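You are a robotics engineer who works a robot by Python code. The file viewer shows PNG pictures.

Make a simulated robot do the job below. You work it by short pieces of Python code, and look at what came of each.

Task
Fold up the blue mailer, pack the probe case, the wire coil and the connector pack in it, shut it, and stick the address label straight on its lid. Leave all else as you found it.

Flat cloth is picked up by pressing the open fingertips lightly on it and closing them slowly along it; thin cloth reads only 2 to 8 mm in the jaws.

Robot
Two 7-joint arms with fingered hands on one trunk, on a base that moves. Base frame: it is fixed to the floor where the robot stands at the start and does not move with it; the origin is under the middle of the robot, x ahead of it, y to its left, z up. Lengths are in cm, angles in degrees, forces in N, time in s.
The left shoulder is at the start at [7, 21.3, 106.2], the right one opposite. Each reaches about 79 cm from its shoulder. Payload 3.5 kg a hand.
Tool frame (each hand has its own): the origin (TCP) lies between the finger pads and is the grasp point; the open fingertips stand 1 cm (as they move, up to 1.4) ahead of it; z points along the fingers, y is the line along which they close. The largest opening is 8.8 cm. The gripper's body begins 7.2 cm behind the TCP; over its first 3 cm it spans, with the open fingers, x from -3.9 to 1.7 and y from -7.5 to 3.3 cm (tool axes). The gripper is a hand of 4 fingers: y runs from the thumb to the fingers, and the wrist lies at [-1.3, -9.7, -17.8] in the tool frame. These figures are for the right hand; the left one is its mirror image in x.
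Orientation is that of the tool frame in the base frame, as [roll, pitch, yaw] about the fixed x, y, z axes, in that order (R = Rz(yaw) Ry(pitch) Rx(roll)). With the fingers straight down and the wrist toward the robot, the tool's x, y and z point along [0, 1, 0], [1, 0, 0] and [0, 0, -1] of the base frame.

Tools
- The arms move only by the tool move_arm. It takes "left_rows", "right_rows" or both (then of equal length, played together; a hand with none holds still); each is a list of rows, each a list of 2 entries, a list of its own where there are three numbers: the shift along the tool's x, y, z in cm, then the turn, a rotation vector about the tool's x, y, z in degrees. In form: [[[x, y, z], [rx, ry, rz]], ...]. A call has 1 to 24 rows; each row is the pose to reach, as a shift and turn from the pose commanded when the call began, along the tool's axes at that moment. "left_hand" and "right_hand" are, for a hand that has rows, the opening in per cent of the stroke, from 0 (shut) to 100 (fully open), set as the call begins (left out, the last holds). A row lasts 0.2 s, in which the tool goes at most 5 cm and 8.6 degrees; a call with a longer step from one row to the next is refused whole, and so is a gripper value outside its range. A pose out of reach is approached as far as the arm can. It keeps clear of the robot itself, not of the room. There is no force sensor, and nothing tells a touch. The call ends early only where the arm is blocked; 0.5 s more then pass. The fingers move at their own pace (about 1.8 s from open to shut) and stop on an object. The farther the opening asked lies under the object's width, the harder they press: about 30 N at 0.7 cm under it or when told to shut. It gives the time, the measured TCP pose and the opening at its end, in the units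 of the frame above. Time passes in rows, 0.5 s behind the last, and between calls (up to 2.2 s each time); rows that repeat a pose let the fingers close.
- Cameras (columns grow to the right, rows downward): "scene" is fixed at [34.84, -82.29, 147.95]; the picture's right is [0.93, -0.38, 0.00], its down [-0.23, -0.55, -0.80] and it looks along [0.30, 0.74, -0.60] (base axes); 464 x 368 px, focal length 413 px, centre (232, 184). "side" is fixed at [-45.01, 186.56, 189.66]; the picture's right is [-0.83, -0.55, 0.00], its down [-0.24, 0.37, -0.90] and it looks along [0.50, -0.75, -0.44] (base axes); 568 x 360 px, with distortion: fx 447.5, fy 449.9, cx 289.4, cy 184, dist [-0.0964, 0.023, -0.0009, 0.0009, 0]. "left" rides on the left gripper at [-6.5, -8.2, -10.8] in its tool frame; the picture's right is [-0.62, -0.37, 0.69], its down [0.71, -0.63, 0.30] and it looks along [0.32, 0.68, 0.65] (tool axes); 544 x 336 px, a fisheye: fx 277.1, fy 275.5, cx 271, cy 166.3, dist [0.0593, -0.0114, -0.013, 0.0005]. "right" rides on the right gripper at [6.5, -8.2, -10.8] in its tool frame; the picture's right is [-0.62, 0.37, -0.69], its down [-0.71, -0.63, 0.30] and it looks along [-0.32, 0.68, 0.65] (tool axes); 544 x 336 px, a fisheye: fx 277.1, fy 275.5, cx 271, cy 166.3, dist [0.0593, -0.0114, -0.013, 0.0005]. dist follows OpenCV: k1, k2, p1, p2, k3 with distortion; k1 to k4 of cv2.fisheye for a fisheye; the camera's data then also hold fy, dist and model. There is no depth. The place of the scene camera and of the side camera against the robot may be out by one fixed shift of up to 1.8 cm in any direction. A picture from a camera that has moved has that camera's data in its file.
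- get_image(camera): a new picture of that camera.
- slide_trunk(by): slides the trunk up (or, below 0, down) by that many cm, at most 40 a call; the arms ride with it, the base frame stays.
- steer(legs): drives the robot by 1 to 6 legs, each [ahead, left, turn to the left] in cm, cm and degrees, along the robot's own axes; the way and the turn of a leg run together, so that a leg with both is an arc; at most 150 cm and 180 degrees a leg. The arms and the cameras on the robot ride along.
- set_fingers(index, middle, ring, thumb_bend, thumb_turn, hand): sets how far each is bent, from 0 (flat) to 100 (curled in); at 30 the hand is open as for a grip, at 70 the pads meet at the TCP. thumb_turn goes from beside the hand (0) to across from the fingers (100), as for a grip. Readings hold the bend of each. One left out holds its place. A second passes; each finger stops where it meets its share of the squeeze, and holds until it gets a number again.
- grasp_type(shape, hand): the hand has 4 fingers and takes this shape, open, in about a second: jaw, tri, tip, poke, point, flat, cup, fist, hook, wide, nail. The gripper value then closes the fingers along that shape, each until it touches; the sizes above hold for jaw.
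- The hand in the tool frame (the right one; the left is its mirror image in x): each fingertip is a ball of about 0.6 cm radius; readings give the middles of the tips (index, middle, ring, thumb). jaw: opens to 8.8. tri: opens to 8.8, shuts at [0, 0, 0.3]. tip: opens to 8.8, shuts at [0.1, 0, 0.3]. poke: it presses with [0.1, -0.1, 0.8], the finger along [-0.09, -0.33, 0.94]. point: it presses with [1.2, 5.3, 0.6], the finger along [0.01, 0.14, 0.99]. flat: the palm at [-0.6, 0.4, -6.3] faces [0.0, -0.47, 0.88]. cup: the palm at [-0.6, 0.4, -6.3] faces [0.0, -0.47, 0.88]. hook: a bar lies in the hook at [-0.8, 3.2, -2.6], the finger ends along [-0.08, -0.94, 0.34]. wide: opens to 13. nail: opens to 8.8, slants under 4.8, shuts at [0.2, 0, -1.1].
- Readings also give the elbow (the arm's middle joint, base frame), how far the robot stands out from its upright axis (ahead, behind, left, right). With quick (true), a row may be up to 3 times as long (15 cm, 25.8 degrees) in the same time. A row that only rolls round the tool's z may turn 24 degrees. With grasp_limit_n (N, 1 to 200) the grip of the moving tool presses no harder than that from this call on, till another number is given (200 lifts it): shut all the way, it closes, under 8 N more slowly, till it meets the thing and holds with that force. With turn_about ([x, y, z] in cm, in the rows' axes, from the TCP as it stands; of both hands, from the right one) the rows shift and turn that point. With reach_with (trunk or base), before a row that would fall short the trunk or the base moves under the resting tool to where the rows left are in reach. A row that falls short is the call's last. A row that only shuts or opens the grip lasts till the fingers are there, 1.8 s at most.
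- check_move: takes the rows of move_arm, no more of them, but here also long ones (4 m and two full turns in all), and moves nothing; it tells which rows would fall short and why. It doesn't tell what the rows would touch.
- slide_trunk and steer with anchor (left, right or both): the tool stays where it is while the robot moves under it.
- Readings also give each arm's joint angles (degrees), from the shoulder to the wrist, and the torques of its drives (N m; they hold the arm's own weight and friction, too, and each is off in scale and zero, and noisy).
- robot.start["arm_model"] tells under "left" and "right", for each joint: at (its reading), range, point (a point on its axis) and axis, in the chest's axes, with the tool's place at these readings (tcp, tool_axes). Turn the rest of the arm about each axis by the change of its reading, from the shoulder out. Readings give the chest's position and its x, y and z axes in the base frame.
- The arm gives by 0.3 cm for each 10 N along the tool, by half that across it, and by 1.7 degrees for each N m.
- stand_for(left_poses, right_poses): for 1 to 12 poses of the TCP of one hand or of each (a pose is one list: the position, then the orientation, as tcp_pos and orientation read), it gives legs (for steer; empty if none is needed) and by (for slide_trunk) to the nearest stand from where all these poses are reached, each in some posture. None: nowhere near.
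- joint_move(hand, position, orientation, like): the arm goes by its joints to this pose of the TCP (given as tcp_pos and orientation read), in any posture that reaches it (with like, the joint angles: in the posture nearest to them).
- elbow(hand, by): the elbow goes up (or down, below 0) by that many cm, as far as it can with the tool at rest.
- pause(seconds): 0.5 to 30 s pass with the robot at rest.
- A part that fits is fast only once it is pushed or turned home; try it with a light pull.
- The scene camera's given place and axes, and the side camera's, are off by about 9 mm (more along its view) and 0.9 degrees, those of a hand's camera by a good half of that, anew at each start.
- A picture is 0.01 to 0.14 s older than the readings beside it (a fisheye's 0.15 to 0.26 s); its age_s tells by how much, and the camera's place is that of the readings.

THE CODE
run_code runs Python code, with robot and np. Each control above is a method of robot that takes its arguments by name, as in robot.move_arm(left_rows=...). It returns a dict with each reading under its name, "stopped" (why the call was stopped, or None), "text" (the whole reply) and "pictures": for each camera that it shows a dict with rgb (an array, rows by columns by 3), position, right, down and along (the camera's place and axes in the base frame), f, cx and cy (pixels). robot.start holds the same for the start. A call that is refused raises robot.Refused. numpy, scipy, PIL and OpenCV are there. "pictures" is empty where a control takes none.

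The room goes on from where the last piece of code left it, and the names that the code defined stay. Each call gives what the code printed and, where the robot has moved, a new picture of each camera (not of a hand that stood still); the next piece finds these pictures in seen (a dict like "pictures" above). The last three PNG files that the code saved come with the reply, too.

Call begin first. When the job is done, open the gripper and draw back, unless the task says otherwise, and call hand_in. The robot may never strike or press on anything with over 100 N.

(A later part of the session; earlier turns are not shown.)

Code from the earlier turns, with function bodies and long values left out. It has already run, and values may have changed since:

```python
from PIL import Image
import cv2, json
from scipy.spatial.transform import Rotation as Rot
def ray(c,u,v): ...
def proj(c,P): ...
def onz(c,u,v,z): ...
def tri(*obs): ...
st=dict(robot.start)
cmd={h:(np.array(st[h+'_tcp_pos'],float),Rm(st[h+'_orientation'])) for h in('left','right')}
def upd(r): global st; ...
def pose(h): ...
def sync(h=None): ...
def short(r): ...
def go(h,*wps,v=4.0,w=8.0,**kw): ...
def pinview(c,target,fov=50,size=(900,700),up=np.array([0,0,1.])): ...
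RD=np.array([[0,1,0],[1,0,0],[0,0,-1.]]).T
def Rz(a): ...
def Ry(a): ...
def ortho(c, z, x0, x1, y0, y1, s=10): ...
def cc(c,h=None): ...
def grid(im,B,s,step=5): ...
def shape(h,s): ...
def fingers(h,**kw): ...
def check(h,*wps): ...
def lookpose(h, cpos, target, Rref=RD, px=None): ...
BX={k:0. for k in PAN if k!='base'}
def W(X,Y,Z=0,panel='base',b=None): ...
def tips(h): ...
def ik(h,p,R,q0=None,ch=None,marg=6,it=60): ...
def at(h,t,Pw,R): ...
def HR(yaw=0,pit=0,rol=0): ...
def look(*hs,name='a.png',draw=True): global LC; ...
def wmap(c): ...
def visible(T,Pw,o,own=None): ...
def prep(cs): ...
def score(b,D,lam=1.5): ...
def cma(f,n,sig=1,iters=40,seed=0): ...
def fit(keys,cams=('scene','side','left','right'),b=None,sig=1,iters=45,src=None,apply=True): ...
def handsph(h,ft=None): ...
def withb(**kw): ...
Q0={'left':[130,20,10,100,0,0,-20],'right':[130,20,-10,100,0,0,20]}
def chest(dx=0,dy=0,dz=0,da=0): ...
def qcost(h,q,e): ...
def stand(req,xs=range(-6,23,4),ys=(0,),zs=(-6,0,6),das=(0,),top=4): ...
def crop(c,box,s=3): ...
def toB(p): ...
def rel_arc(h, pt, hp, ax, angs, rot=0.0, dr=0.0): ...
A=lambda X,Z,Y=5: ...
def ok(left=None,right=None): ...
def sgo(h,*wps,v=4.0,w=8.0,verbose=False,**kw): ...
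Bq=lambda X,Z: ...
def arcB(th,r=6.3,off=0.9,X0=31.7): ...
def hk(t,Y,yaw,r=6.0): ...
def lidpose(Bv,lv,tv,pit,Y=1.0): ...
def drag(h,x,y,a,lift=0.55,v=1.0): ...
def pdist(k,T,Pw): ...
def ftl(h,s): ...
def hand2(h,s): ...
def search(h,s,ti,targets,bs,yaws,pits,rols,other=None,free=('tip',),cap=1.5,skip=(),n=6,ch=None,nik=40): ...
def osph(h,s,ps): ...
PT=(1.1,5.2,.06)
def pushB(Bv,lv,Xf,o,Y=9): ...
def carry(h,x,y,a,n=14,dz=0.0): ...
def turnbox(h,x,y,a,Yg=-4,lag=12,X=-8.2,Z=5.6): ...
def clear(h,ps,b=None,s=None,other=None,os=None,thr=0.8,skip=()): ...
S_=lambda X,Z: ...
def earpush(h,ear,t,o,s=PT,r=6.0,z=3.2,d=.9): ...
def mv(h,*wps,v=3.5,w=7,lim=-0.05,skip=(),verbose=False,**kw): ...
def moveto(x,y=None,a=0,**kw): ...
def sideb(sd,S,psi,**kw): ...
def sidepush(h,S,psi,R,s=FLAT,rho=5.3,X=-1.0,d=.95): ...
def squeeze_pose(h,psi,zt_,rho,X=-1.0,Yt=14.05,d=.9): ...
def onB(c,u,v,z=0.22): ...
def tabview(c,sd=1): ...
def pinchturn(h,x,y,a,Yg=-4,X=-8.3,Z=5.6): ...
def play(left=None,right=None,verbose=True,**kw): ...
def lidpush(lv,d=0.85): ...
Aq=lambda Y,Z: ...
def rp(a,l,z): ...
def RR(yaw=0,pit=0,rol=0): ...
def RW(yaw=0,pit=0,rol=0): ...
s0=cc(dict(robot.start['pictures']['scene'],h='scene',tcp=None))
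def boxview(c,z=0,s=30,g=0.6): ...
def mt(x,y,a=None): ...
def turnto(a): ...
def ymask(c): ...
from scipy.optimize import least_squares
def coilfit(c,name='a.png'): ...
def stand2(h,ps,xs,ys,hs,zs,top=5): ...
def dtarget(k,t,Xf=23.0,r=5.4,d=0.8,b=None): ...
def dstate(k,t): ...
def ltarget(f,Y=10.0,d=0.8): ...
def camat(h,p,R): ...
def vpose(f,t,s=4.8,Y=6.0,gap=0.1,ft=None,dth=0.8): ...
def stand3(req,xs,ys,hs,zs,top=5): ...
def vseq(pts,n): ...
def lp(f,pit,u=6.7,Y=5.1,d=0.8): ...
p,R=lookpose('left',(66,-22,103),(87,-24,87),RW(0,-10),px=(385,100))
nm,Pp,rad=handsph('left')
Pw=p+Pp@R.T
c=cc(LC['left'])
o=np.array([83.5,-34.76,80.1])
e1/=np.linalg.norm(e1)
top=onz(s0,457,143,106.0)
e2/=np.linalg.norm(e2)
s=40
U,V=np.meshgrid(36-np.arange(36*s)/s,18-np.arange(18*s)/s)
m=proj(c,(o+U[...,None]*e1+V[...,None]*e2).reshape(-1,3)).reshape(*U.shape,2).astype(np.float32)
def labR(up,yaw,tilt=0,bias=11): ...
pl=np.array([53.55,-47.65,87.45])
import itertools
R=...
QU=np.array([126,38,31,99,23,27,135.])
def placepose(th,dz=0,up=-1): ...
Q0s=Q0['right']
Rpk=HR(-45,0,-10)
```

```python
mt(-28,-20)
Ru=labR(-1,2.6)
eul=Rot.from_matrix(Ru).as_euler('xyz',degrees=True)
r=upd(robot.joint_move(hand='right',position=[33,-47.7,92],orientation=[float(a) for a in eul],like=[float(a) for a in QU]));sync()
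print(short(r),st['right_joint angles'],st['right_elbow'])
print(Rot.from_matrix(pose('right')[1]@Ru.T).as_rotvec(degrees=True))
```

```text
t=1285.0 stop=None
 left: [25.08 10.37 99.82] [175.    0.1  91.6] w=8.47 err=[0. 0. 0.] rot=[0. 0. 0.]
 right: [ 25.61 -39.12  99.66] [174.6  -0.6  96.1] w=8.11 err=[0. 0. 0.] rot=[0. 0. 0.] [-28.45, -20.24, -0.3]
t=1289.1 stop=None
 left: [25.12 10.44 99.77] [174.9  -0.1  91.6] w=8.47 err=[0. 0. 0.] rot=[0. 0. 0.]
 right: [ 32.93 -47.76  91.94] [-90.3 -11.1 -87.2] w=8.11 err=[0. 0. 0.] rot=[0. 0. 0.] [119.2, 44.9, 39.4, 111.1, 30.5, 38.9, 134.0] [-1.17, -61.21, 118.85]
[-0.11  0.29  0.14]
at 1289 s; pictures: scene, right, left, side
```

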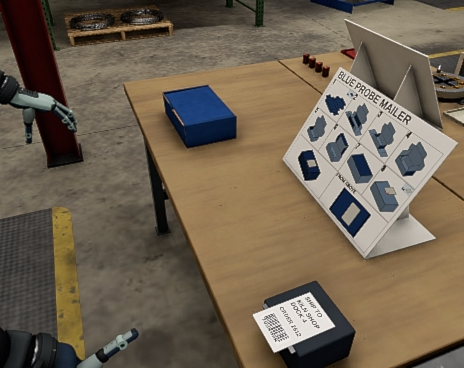

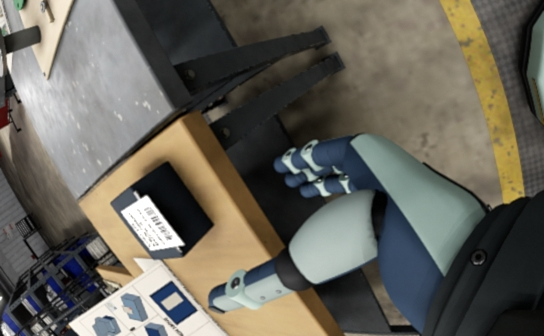

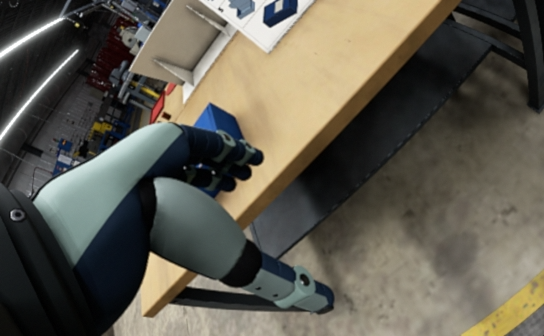

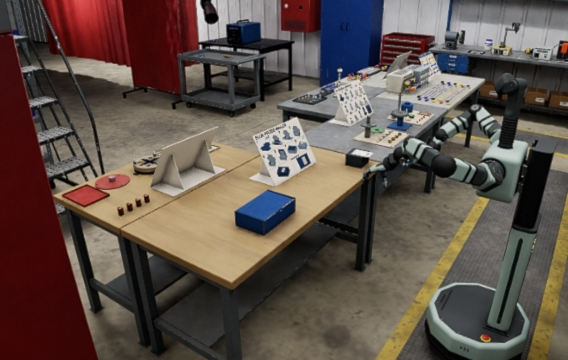

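```python
play(right=[cmd['right']]*4,right_hand=30,verbose=False)
mt(-16,-20)
a_=Ru[:,2]
sgo('right',(pl-a_*5,Ru),v=2.5);sync('right');go('right',(pl-a_*5,Ru),v=1,verbose=False)
p,R=lookpose('left',(44,-27,93),(54,-47,88),RW(-20,-10),px=(440,130));print(p,Rot.from_matrix(R@RD.T).as_euler('ZYX',degrees=True))
nm,Pp,rad=handsph('left');Pw=p+Pp@R.T;print('hand min y',(Pw[:,1]-rad).min(),'min z',(Pw[:,2]-rad).min());print(check('left',(p,R)))
look();LR2=cc(LC['right'])
B=(46,68,-58,-38);ims=[]
for z in (87.3,87.6):
    im,_=ortho(LR2,z,*B,s=35);ims.append(grid(im,B,35,2))
Image.fromarray(np.hstack(ims)).save('a.png')
print(tips('right'))
```

```text
t=1295.4 stop=None
 left: [37.63 10.5  99.88] [175.1  -0.1  91.4] w=8.47 err=[0. 0. 0.] rot=[0. 0. 0.]
 right: [ 45.4  -47.59  92.08] [-90.1 -11.1 -87.5] w=2.71 err=[0. 0. 0.] rot=[0. 0. 0.] [-15.86, -20.31, 0.2]
[ 57.   -33.13  88.57] [-22.75 -39.73 -33.97]
hand min y -35.710251787556864 min z 84.65691141467906
left hand would fall short: row 1 (row 1: the arm is stretched; short by 1.2 cm and 1.0 degrees; the last pose is in reach with the trunk moved by -5.0 cm; with reach_with the robot looks for a place from which the rows are in reach)
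[[ 48.95 -48.68  85.69]
 [ 49.   -47.3   85.31]
 [ 48.45 -46.    85.17]
 [ 48.74 -47.48  89.41]]
at 1298 s; pictures: scene, right, left, side, a.png
```

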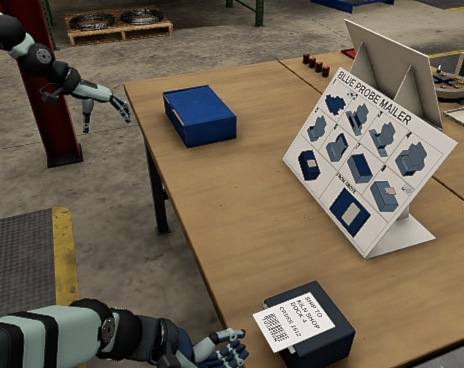

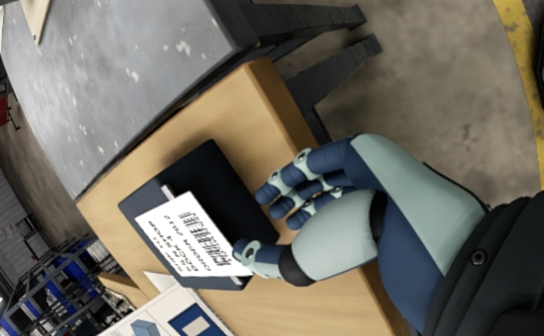

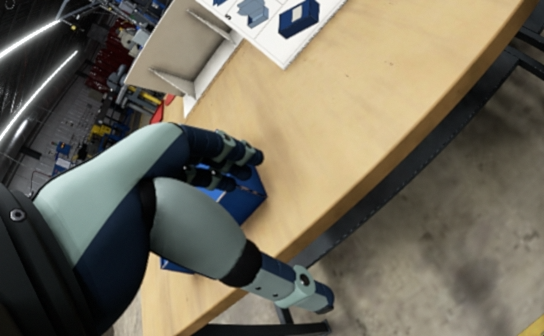

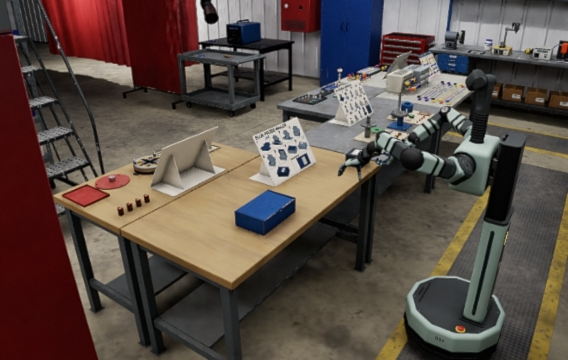

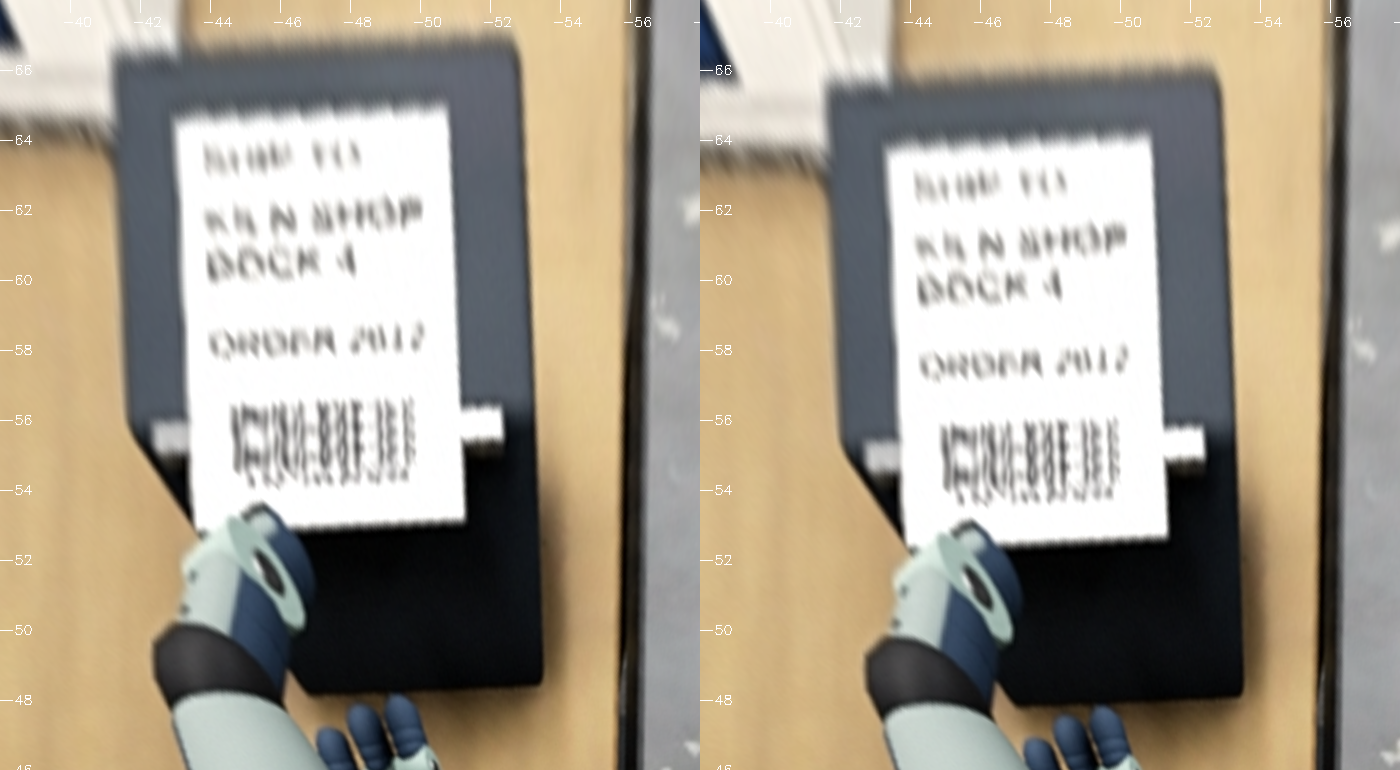

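```python
p,R=lookpose('left',(39,-24,96),(54,-47,88),RW(-20,-10),px=(400,110))
nm,Pp,rad=handsph('left');Pw=p+Pp@R.T;print(p,'hand min y',(Pw[:,1]-rad).min(),'min z',(Pw[:,2]-rad).min())
assert (Pw[:,1]-rad).min()>-38 and (Pw[:,2]-rad).min()>83
sgo('left',(p,R))
pl=np.array([53.55,-47.6,87.45])
sync('right');go('right',(pl-a_*2.5,Ru),v=1.2,verbose=False,right_hand=22);sync('right');go('right',(pl,Ru),v=.7)
print(tips('right'))
look();A=[LC['left'],LC['right']]
play(right=[cmd['right']]*7,right_hand=0,grasp_limit_n=12)
print(st['right_fingertips'],tips('right'))
look()
ims=[pinview(cc(c),(56,-47,87.5),fov=40,size=(800,500))['rgb'] for c in (A[0],LC['left'])]
Image.fromarray(np.hstack(ims)).save('a.png')
```

```text
[ 51.84 -29.29  90.21] hand min y -32.48421913133482 min z 86.70030733862815
t=1303.3 stop=None
 left: [ 52.   -29.36  89.66] [144.3  18.1  46.8] w=8.47 err=[ 0.16 -0.07 -0.55] rot=[ 0.26 -0.08  0.02]
 right: [ 53.48 -47.38  87.44] [-89.9 -11.1 -87.5] w=1.97 err=[-0.07  0.22 -0.01] rot=[-0.1  -0.1  -0.08]
[[ 53.71 -48.18  85.95]
 [ 53.83 -46.77  85.73]
 [ 53.4  -45.43  85.44]
 [ 53.68 -47.08  88.98]]
t=1305.9 stop=None
 left: [ 52.   -29.35  89.67] [144.3  18.1  46.8] w=8.47 err=[ 0.16 -0.06 -0.54] rot=[ 0.26 -0.08  0.02]
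 right: [ 53.48 -47.41  87.47] [-89.8 -11.  -87.6] w=0.0 err=[-0.07  0.19  0.02] rot=[ 0.01 -0.2  -0.16]
[[0.9, 0.24, 0.27], [-0.8, 0.13, 0.27], [-2.29, -0.08, -0.03], [0.2, -0.71, 0.27]] [[ 53.79 -48.33  87.41]
 [ 53.72 -46.64  87.19]
 [ 53.35 -45.15  87.11]
 [ 53.75 -47.46  88.21]]
at 1306 s; pictures: scene, right, left, side, a.png
```

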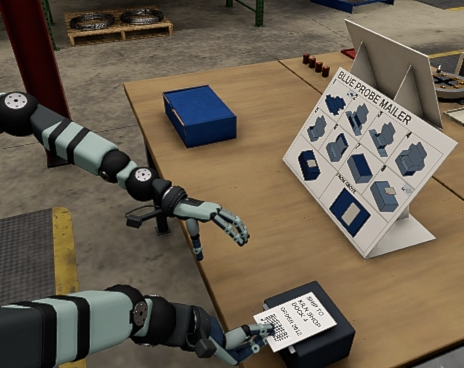

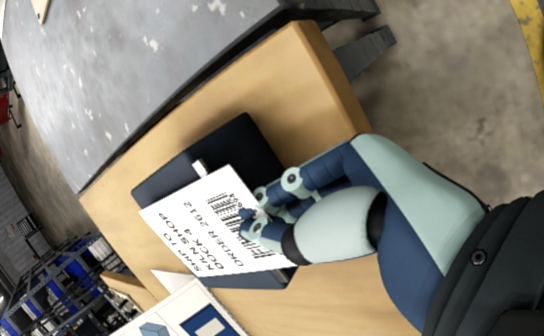

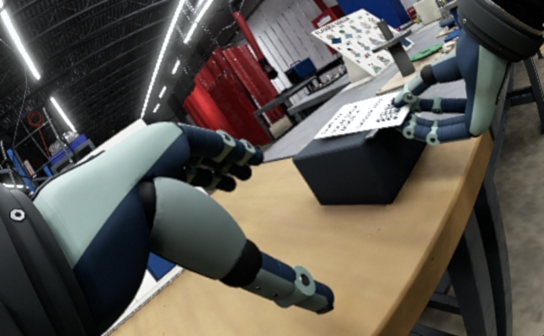

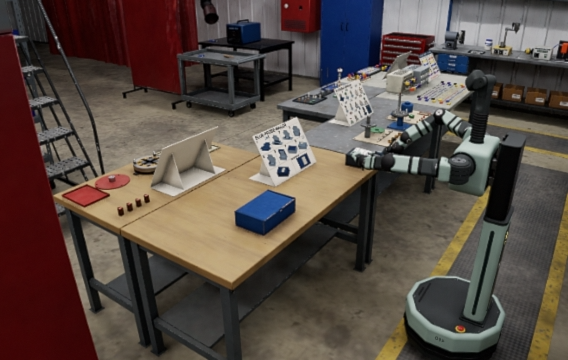

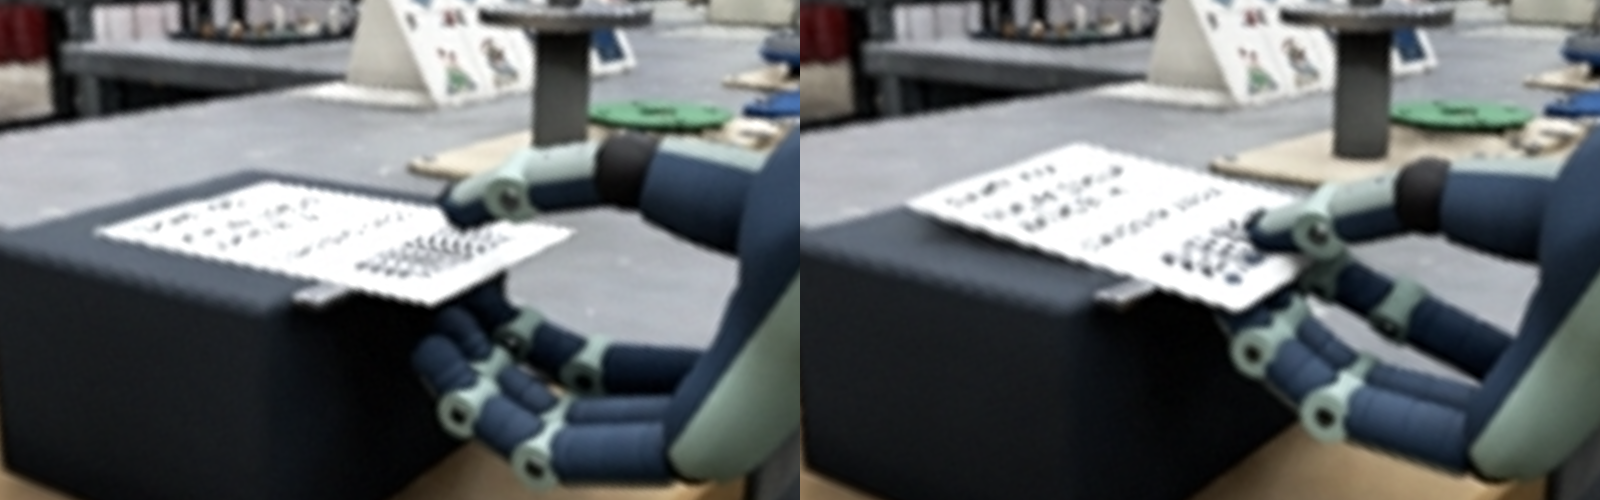

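```python
go('right',(pl+[0,0,1.2],Ru),v=.4,verbose=False);go('right',(pl+[0,0,3],Ru),v=.8)
print(st['right_fingertips'])
look();cl,cr,cs=cc(LC['left']),cc(LC['right']),cc(LC['scene'])
va=pinview(cl,(58,-47,91),fov=36,size=(600,600));vb=pinview(cr,(57,-47,90.5),fov=60,size=(600,600));vc=pinview(cs,(58,-47,91),fov=16,size=(600,600))
Image.fromarray(np.hstack([va['rgb'],vb['rgb'],vc['rgb']])).save('a.png')
```

```text
t=1308.6 stop=None
 left: [ 51.99 -29.36  89.67] [144.3  18.1  46.8] w=8.47 err=[ 0.15 -0.07 -0.54] rot=[ 0.26 -0.08  0.02]
 right: [ 53.74 -47.49  90.07] [-89.8 -11.1 -87.4] w=0.0 err=[ 0.19  0.11 -0.38] rot=[-0.09 -0.2   0.04]
[[0.5, 0.31, 0.39], [-0.89, 0.05, 0.36], [-2.27, -0.26, 0.04], [0.22, -0.71, 0.25]]
at 1309 s; pictures: scene, right, side, a.png
```

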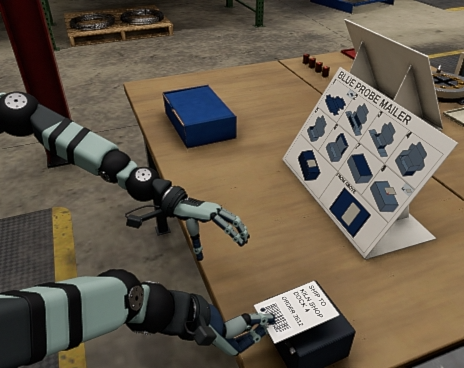

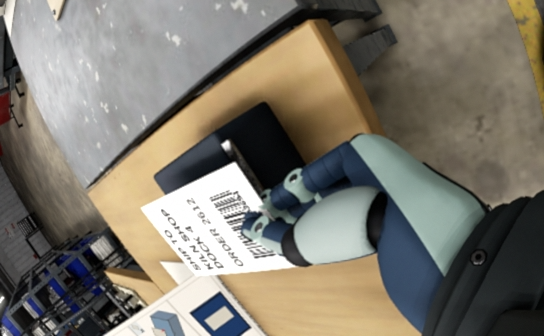

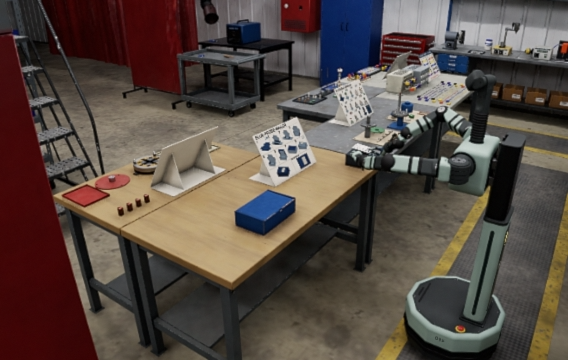

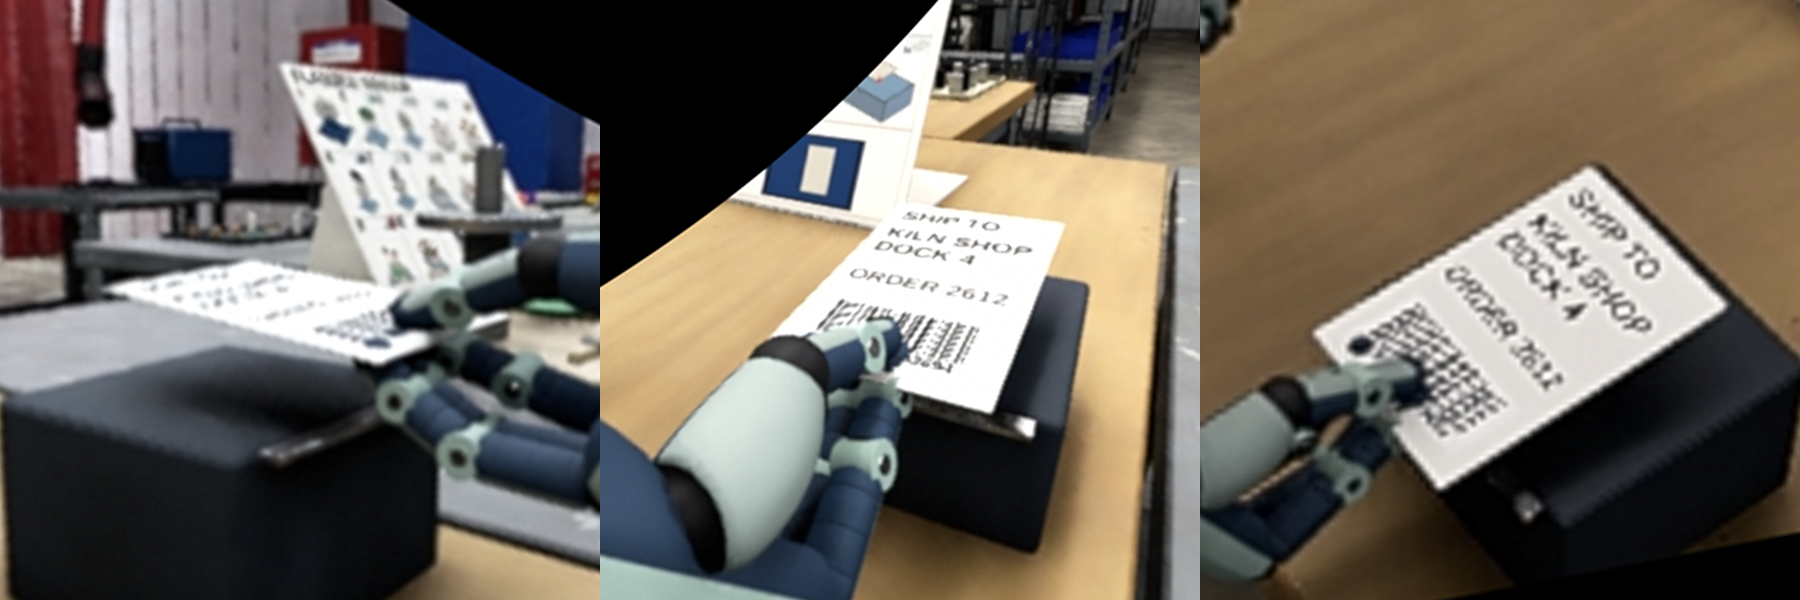

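```python
LCN={'FL':(-5.7,3.81),'FR':(-5.7,-3.81),'BL':(5.7,3.81),'BR':(5.7,-3.81)}
def labfit(obs,x0):
    def res(x):
        R=Rot.from_euler('ZYX',x[3:],degrees=True).as_matrix();o=[]
        for c,k,u,v in obs:
            P_=x[:3]+R@np.array([*LCN[k],0]);oo,d=ray(c,u,v);o+=list(np.cross(d,P_-oo))
        return np.array(o)
    s=least_squares(res,x0,loss='soft_l1',f_scale=.15);print(s.x.round(2),'resid',np.linalg.norm(res(s.x).reshape(-1,3),axis=1).round(2))
    return s.x[:3],Rot.from_euler('ZYX',s.x[3:],degrees=True).as_matrix()
obs=[(va,'BL',104,289),(va,'BR',248,260),(va,'FL',380,364),(va,'FR',509,320),(vb,'BL',298,201),(vb,'BR',464,222),(vb,'FR',394,414),(vc,'FL',111,333),(vc,'BL',390,166),(vc,'BR',528,303),(vc,'FR',238,489)]
pL,RL=labfit(obs,[58,-47.5,91,2.6,-5,0])
p,R=pose('right');LT=(R.T@(pL-p),R.T@RL);print(LT[0].round(2));print(LT[1].round(3))
```

```text
[ 58.34 -47.69  90.77   1.08  -5.65  -1.88] resid [0.04 0.23 0.14 0.14 0.14 0.08 0.14 0.17 0.21 0.17 0.21]
[ 0.56 -0.62  4.59]
[[ 0.04 -0.99  0.16]
 [-0.09 -0.16 -0.98]
 [ 0.99  0.03 -0.09]]
at 1309 s; pictures: none, as the robot has not moved
```

```python
sgo('left',(np.array([47,-20,98.]),RW(-15,-10)),(np.array([40,2,102.]),RW(0,-5)))
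sgo('right',(pl+[-5,0,7],Ru),(np.array([42,-44,99.]),labR(-1,8,15)),v=2.5,w=5)
print(st['right_joint angles'],st['right_fingertips'])
mt(-12,60)
turnto(-26)
sgo('right',(np.array([36,24,99.]),labR(-1,0,20)),v=2.5,w=5)
mt(8,60)
look();fit('x y a lid',sig=0.6)
print(st['right_joint angles'],st['left_joint angles'],st['right_fingertips'])
```

```text
[133.7, 40.9, 47.3, 113.7, 53.1, 12.2, 142.3] [[0.4, 0.26, 0.37], [-0.86, 0.19, 0.3], [-2.33, -0.12, 0.05], [0.12, -0.57, 0.22]]
t=1318.8 stop=None
 left: [ 44.15  80.99 102.59] [174.7   0.1  89.8] w=8.47 err=[0. 0. 0.] rot=[0. 0. 0.]
 right: [46.64 35.45 99.93] [-105.2  -10.9  -79. ] w=0.0 err=[0. 0. 0.] rot=[0. 0. 0.] [-11.41, 59.09, 0.0]
t=1321.2 stop=None
 left: [ 48.33  53.57 102.5 ] [174.7   0.1  63.3] w=8.47 err=[0. 0. 0.] rot=[0. 0. 0.]
 right: [30.04 11.78 99.83] [-105.4  -10.9 -105.2] w=0.0 err=[0. 0. 0.] rot=[0. 0. 0.] [-11.55, 58.93, -27.0]
t=1325.8 stop=None
 left: [ 67.66  54.58 102.44] [174.7  -0.2  63. ] w=8.47 err=[0. 0. 0.] rot=[0. 0. 0.]
 right: [55.16 25.09 98.89] [-110.1  -10.2  -86.5] w=0.0 err=[0. 0. 0.] rot=[0. 0. 0.] [7.56, 59.92, -26.8]
{'x': 68.6, 'y': 37.2, 'a': 0.7, 'lid': 90.9} 10095
[134.7, 29.0, 55.3, 116.4, 50.8, 4.3, 142.0] [136.4, 47.1, 65.5, 113.6, 68.4, 7.5, -25.6] [[0.27, 0.23, 0.32], [-0.87, 0.15, 0.37], [-2.25, -0.17, 0.05], [-0.03, -0.6, 0.18]]
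at 1326 s; pictures: scene, right, left, side
```

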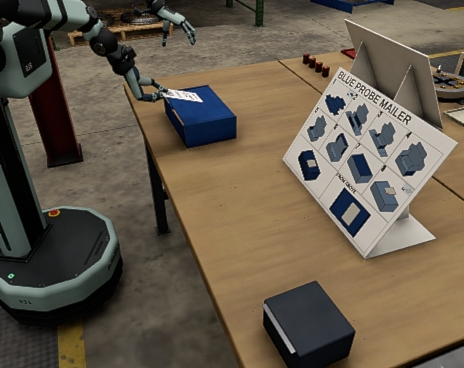

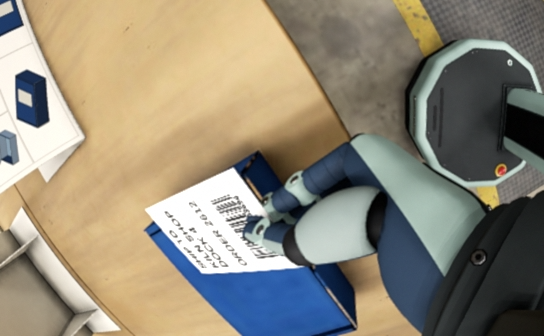

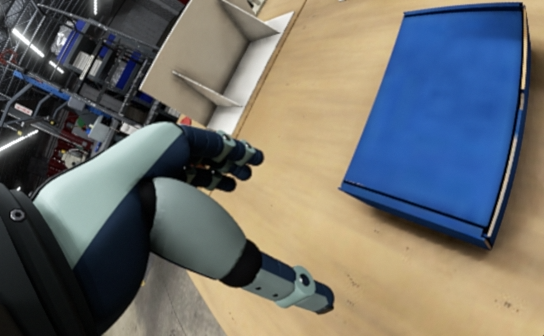

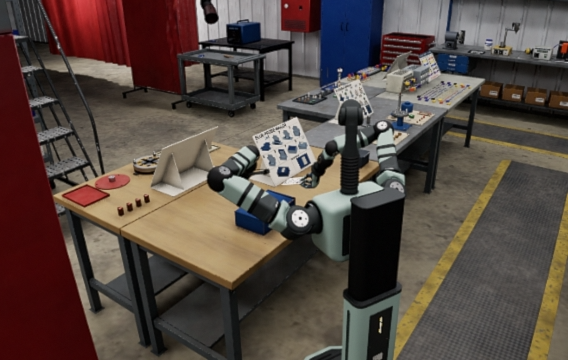

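```python
fit('x y a',cams=('scene','side','left'),sig=0.5)
ZL=7.82
def labpose(th,dz=0,dX=0,dY=0,da=0):
    RL_=Rz(BX['a']+da)@Ry(th);far=W(5.7+dX,-2+dY,ZL+dz);pL_=far-RL_[:,0]*5.7
    R=RL_@LT[1].T;return (pL_-R@LT[0],R)
for th in (16,19,22): print(th,toB(labpose(th)[0]).round(1),clear('right',labpose(th),None,None,thr=1.5))
shape('left','point');fingers('left',thumb_bend=100,thumb_turn=100)
mv('right',(labpose(19,6,-3)),(labpose(19,2)),v=2.5,w=5,lim=0.5);sync('right')
Rpk=HR(-55,0,-12)
mv('left',at('left',PT,W(5,7,15),Rpk),lim=0.5)
look();cl,cr,cs=cc(LC['left']),cc(LC['right']),cc(LC['scene'])
va=pinview(cl,W(0,-1,9),fov=75,size=(900,800));vb=pinview(cr,W(0,-1,10),fov=85,size=(900,800))
Image.fromarray(np.hstack([va['rgb'],vb['rgb']])).save('a.png')
print(st['right_joint angles'],st['left_joint angles'])
```

```text
{'x': 68.4, 'y': 37.3, 'a': 0.3} 8537
16 [-4.3 -1.7 10.4] F/f1:0.9@0 lid/f1:0.9@0 F/f2:1.0@0 lid/f2:1.0@0 tuck/f1:1.1@0 F/f0:1.3@0 tuck/f2:1.3@0 lid/f0:1.4@0
19 [-4.2 -1.7 10.9] clear
22 [-4.  -1.7 11.5] clear
[121.6, 2.9, 58.7, 90.8, 49.5, -1.4, 145.9] [118.7, 45.1, 63.1, 88.8, 42.5, -16.2, -60.8]
at 1334 s; pictures: scene, right, left, side, a.png
```

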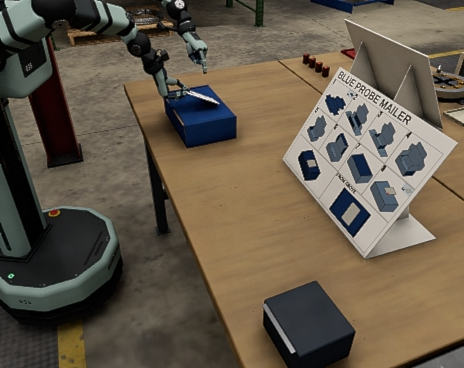

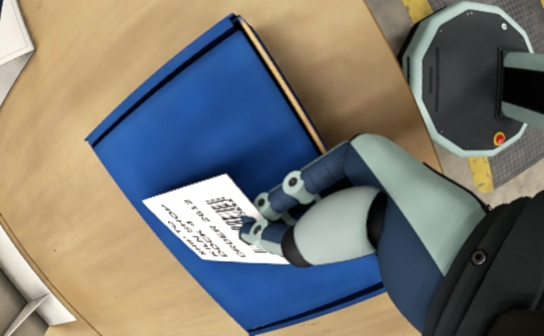

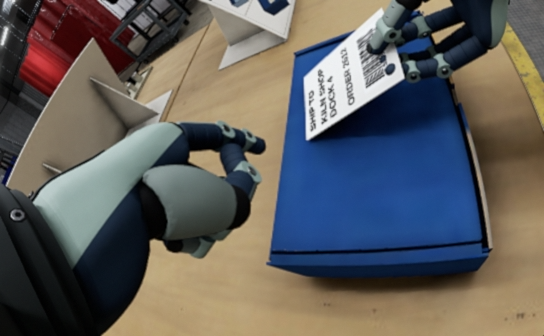

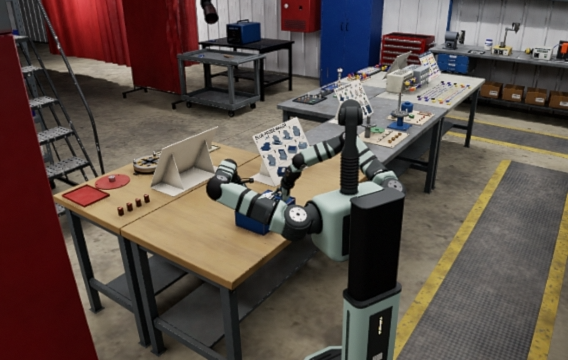

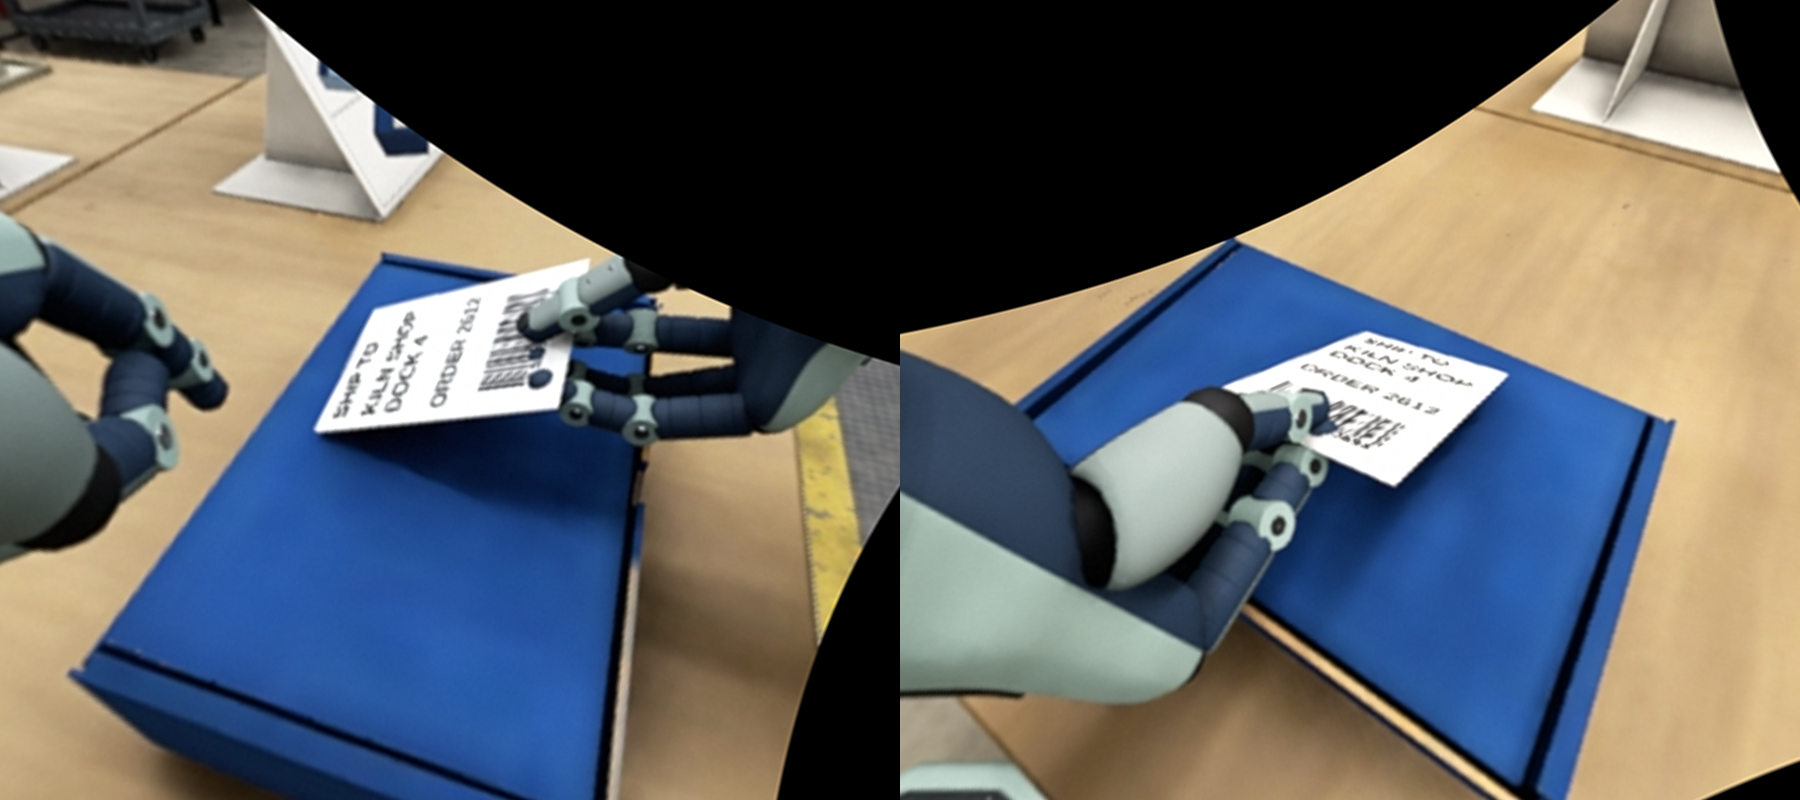

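```python
obs=[(va,'BL',315,432),(va,'BR',375,310),(va,'FR',589,259),(va,'FL',560,410),(vb,'BL',466,331),(vb,'BR',608,373),(vb,'FR',495,487)]
pL,RL=labfit(obs,[*W(0,-2,11),0,20,0])
print('corners',[toB(pL+RL@[*LCN[k],0]).round(2).tolist() for k in LCN])
for nm,a,b in [('outer BL',(68,672),(333,238)),('outer BR',(383,253),(773,420)),('lid BL',(103,643),(340,248)),('lid BR',(385,264),(748,418))]:
    P_,e=tri((va,*a),(vb,*b));print(nm,toB(P_).round(2),e)
Image.fromarray(np.hstack([boxview(cl,7.8,s=28,g=.8),boxview(cr,7.8,s=28,g=.8)])).save('a.png')
```

```text
[ 68.89  35.41  91.18  -2.92  26.7  -10.83] resid [0.05 0.07 0.04 0.07 0.14 0.04 0.03]
corners [[-4.76, 2.18, 13.02], [-4.54, -5.33, 14.29], [5.41, 1.6, 7.89], [5.62, -5.91, 9.17]]
outer BL [ 8.33 13.07  7.57] [0.0, 0.0]
outer BR [  8.21 -13.09   7.87] [0.04, 0.04]
lid BL [ 7.8  11.99  7.63] [0.06, 0.06]
lid BR [  7.72 -12.11   7.8 ] [0.09, 0.09]
at 1334 s; pictures: a.png
```

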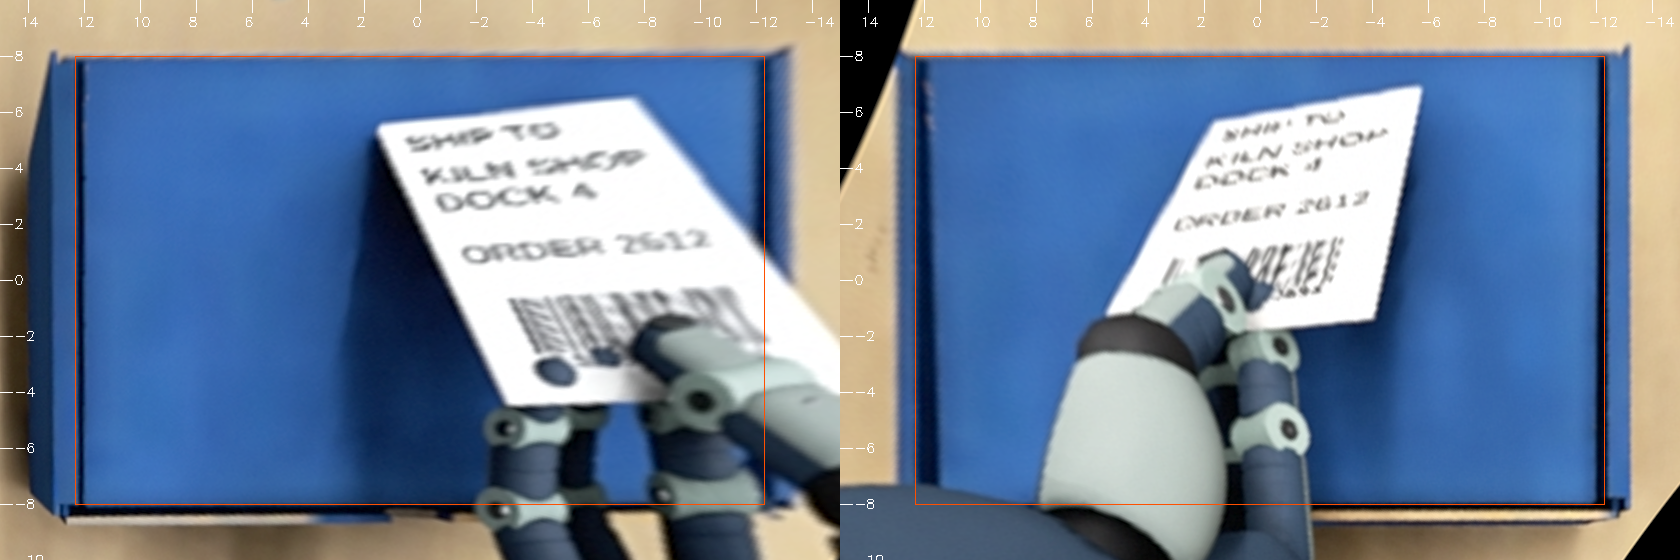

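```python
p,R=pose('right');LT0=LT;LT=(R.T@(pL-p),R.T@RL);print(LT[0].round(2),Rot.from_matrix(LT0[1].T@LT[1]).as_rotvec(degrees=True))
BX['a']=0.45;ZL=7.78
for th in (19,22,25): print(th,toB(labpose(th)[0]).round(1),clear('right',labpose(th),None,None,thr=1.5))
go('right',(cmd['right'][0]+[0,0,.8],None),v=.5,verbose=False)
mv('right',labpose(23,1.0),v=.6,w=2,lim=0.5);sync('right');go('right',labpose(23,0.8),v=.5,verbose=False)
def labviews():
    global cl,cr,va,vb
    look();cl,cr=cc(LC['left']),cc(LC['right'])
    va=pinview(cl,W(0,-1.5,9.5),fov=50,size=(900,800));vb=pinview(cr,W(0,-1.5,10),fov=60,size=(900,800))
    ims=[]
    p,R=pose('right')
    for v in (va,vb):
        im=v['rgb'].copy()
        for k in LCN:
            q=proj(v,(p+R@(LT[0]+LT[1]@[*LCN[k],0]))[None])[0];cv2.circle(im,(int(q[0]),int(q[1])),4,(255,0,0),1)
        ims.append(im)
    Image.fromarray(np.hstack(ims)).save('a.png')
labviews();print(st['right_fingertips'])
```

```text
[ 0.68 -0.11  4.81] [-9.51  8.09 -2.32]
19 [-4.4 -1.7 10.8] F/f1:1.1@0 lid/f1:1.2@0 F/f2:1.3@0 F/f0:1.4@0 tuck/f1:1.4@0 lid/f2:1.5@0
22 [-4.2 -1.7 11.4] clear
25 [-4.  -1.7 11.9] clear
[[0.78, -0.1, 0.24], [-0.91, 0.05, 0.34], [-2.33, -0.22, -0.11], [0.13, -0.83, 0.36]]
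at 1338 s; pictures: scene, right, side, a.png
```

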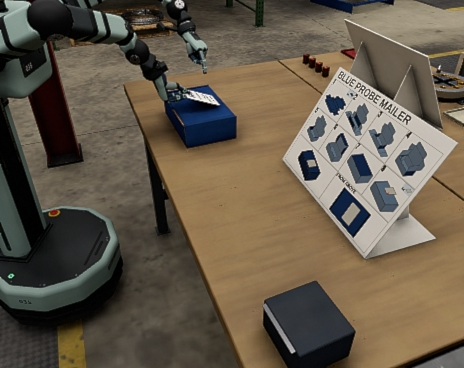

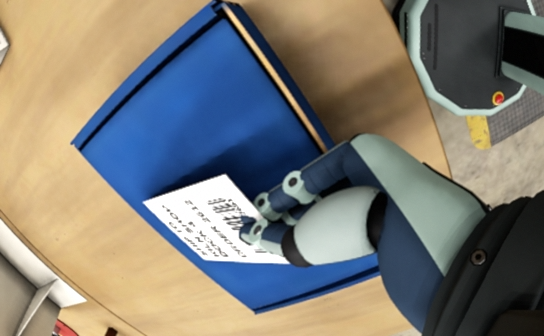

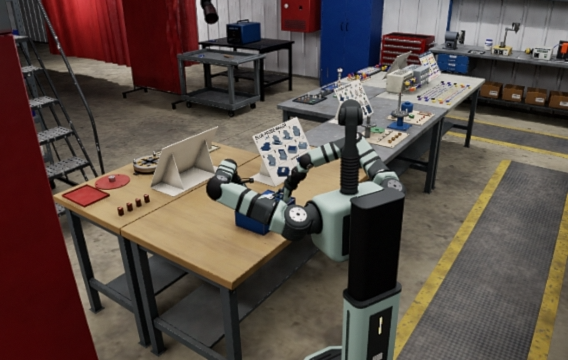

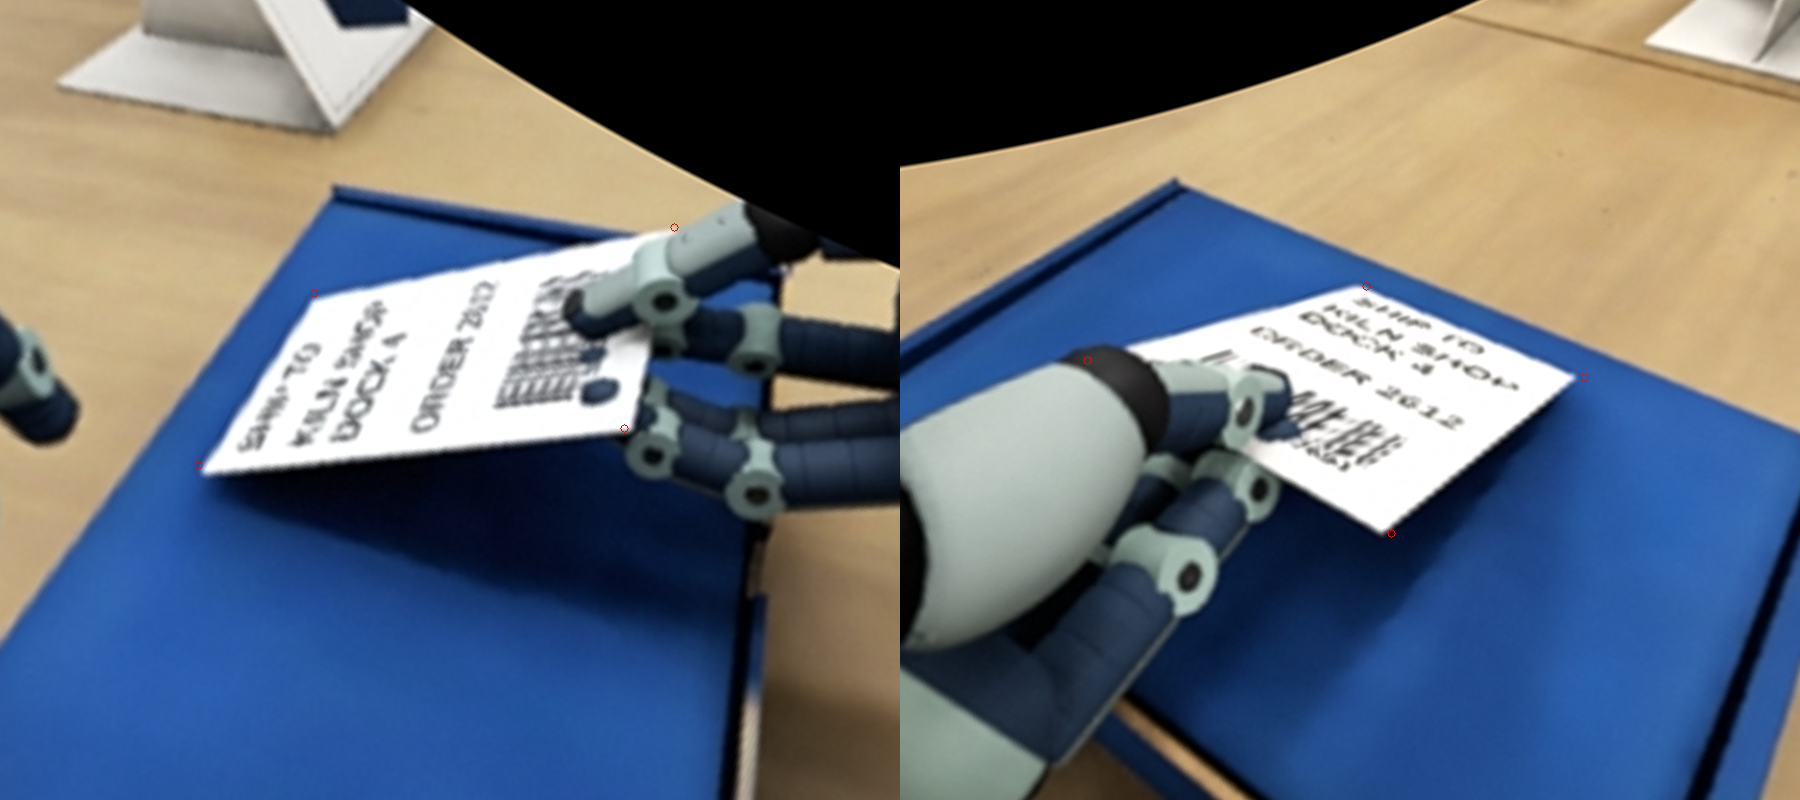

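```python
obs=[(va,'BL',202,473),(va,'BR',314,297),(va,'FL',631,431),(vb,'BL',461,283),(vb,'BR',677,377),(vb,'FR',484,535)]
pL,RL=labfit(obs,[*W(0,-2,11),0,20,0]);print([toB(pL+RL@[*LCN[k],0]).round(2).tolist() for k in LCN])
p,R=pose('right');LT=(R.T@(pL-p),R.T@RL)
sync('right');mv('right',labpose(21,0.3),v=.4,w=1.5,lim=0.5);sync('right');go('right',labpose(21,-0.15),v=.2,verbose=False)
labviews();print(st['right_fingertips'],toB(pose('right')[0]))
```

```text
[68.84 35.5  90.98  0.94 22.95  0.26] resid [0.09 0.03 0.01 0.09 0.01 0.02]
[[-4.89, 1.98, 13.14], [-4.84, -5.64, 13.1], [5.6, 2.07, 8.69], [5.65, -5.55, 8.66]]
[[0.78, -0.1, 0.24], [-0.91, 0.05, 0.34], [-2.35, -0.11, 0.0], [0.13, -0.83, 0.36]] [-4.1  -1.79 11.05]
at 1340 s; pictures: scene, right, side, a.png
```

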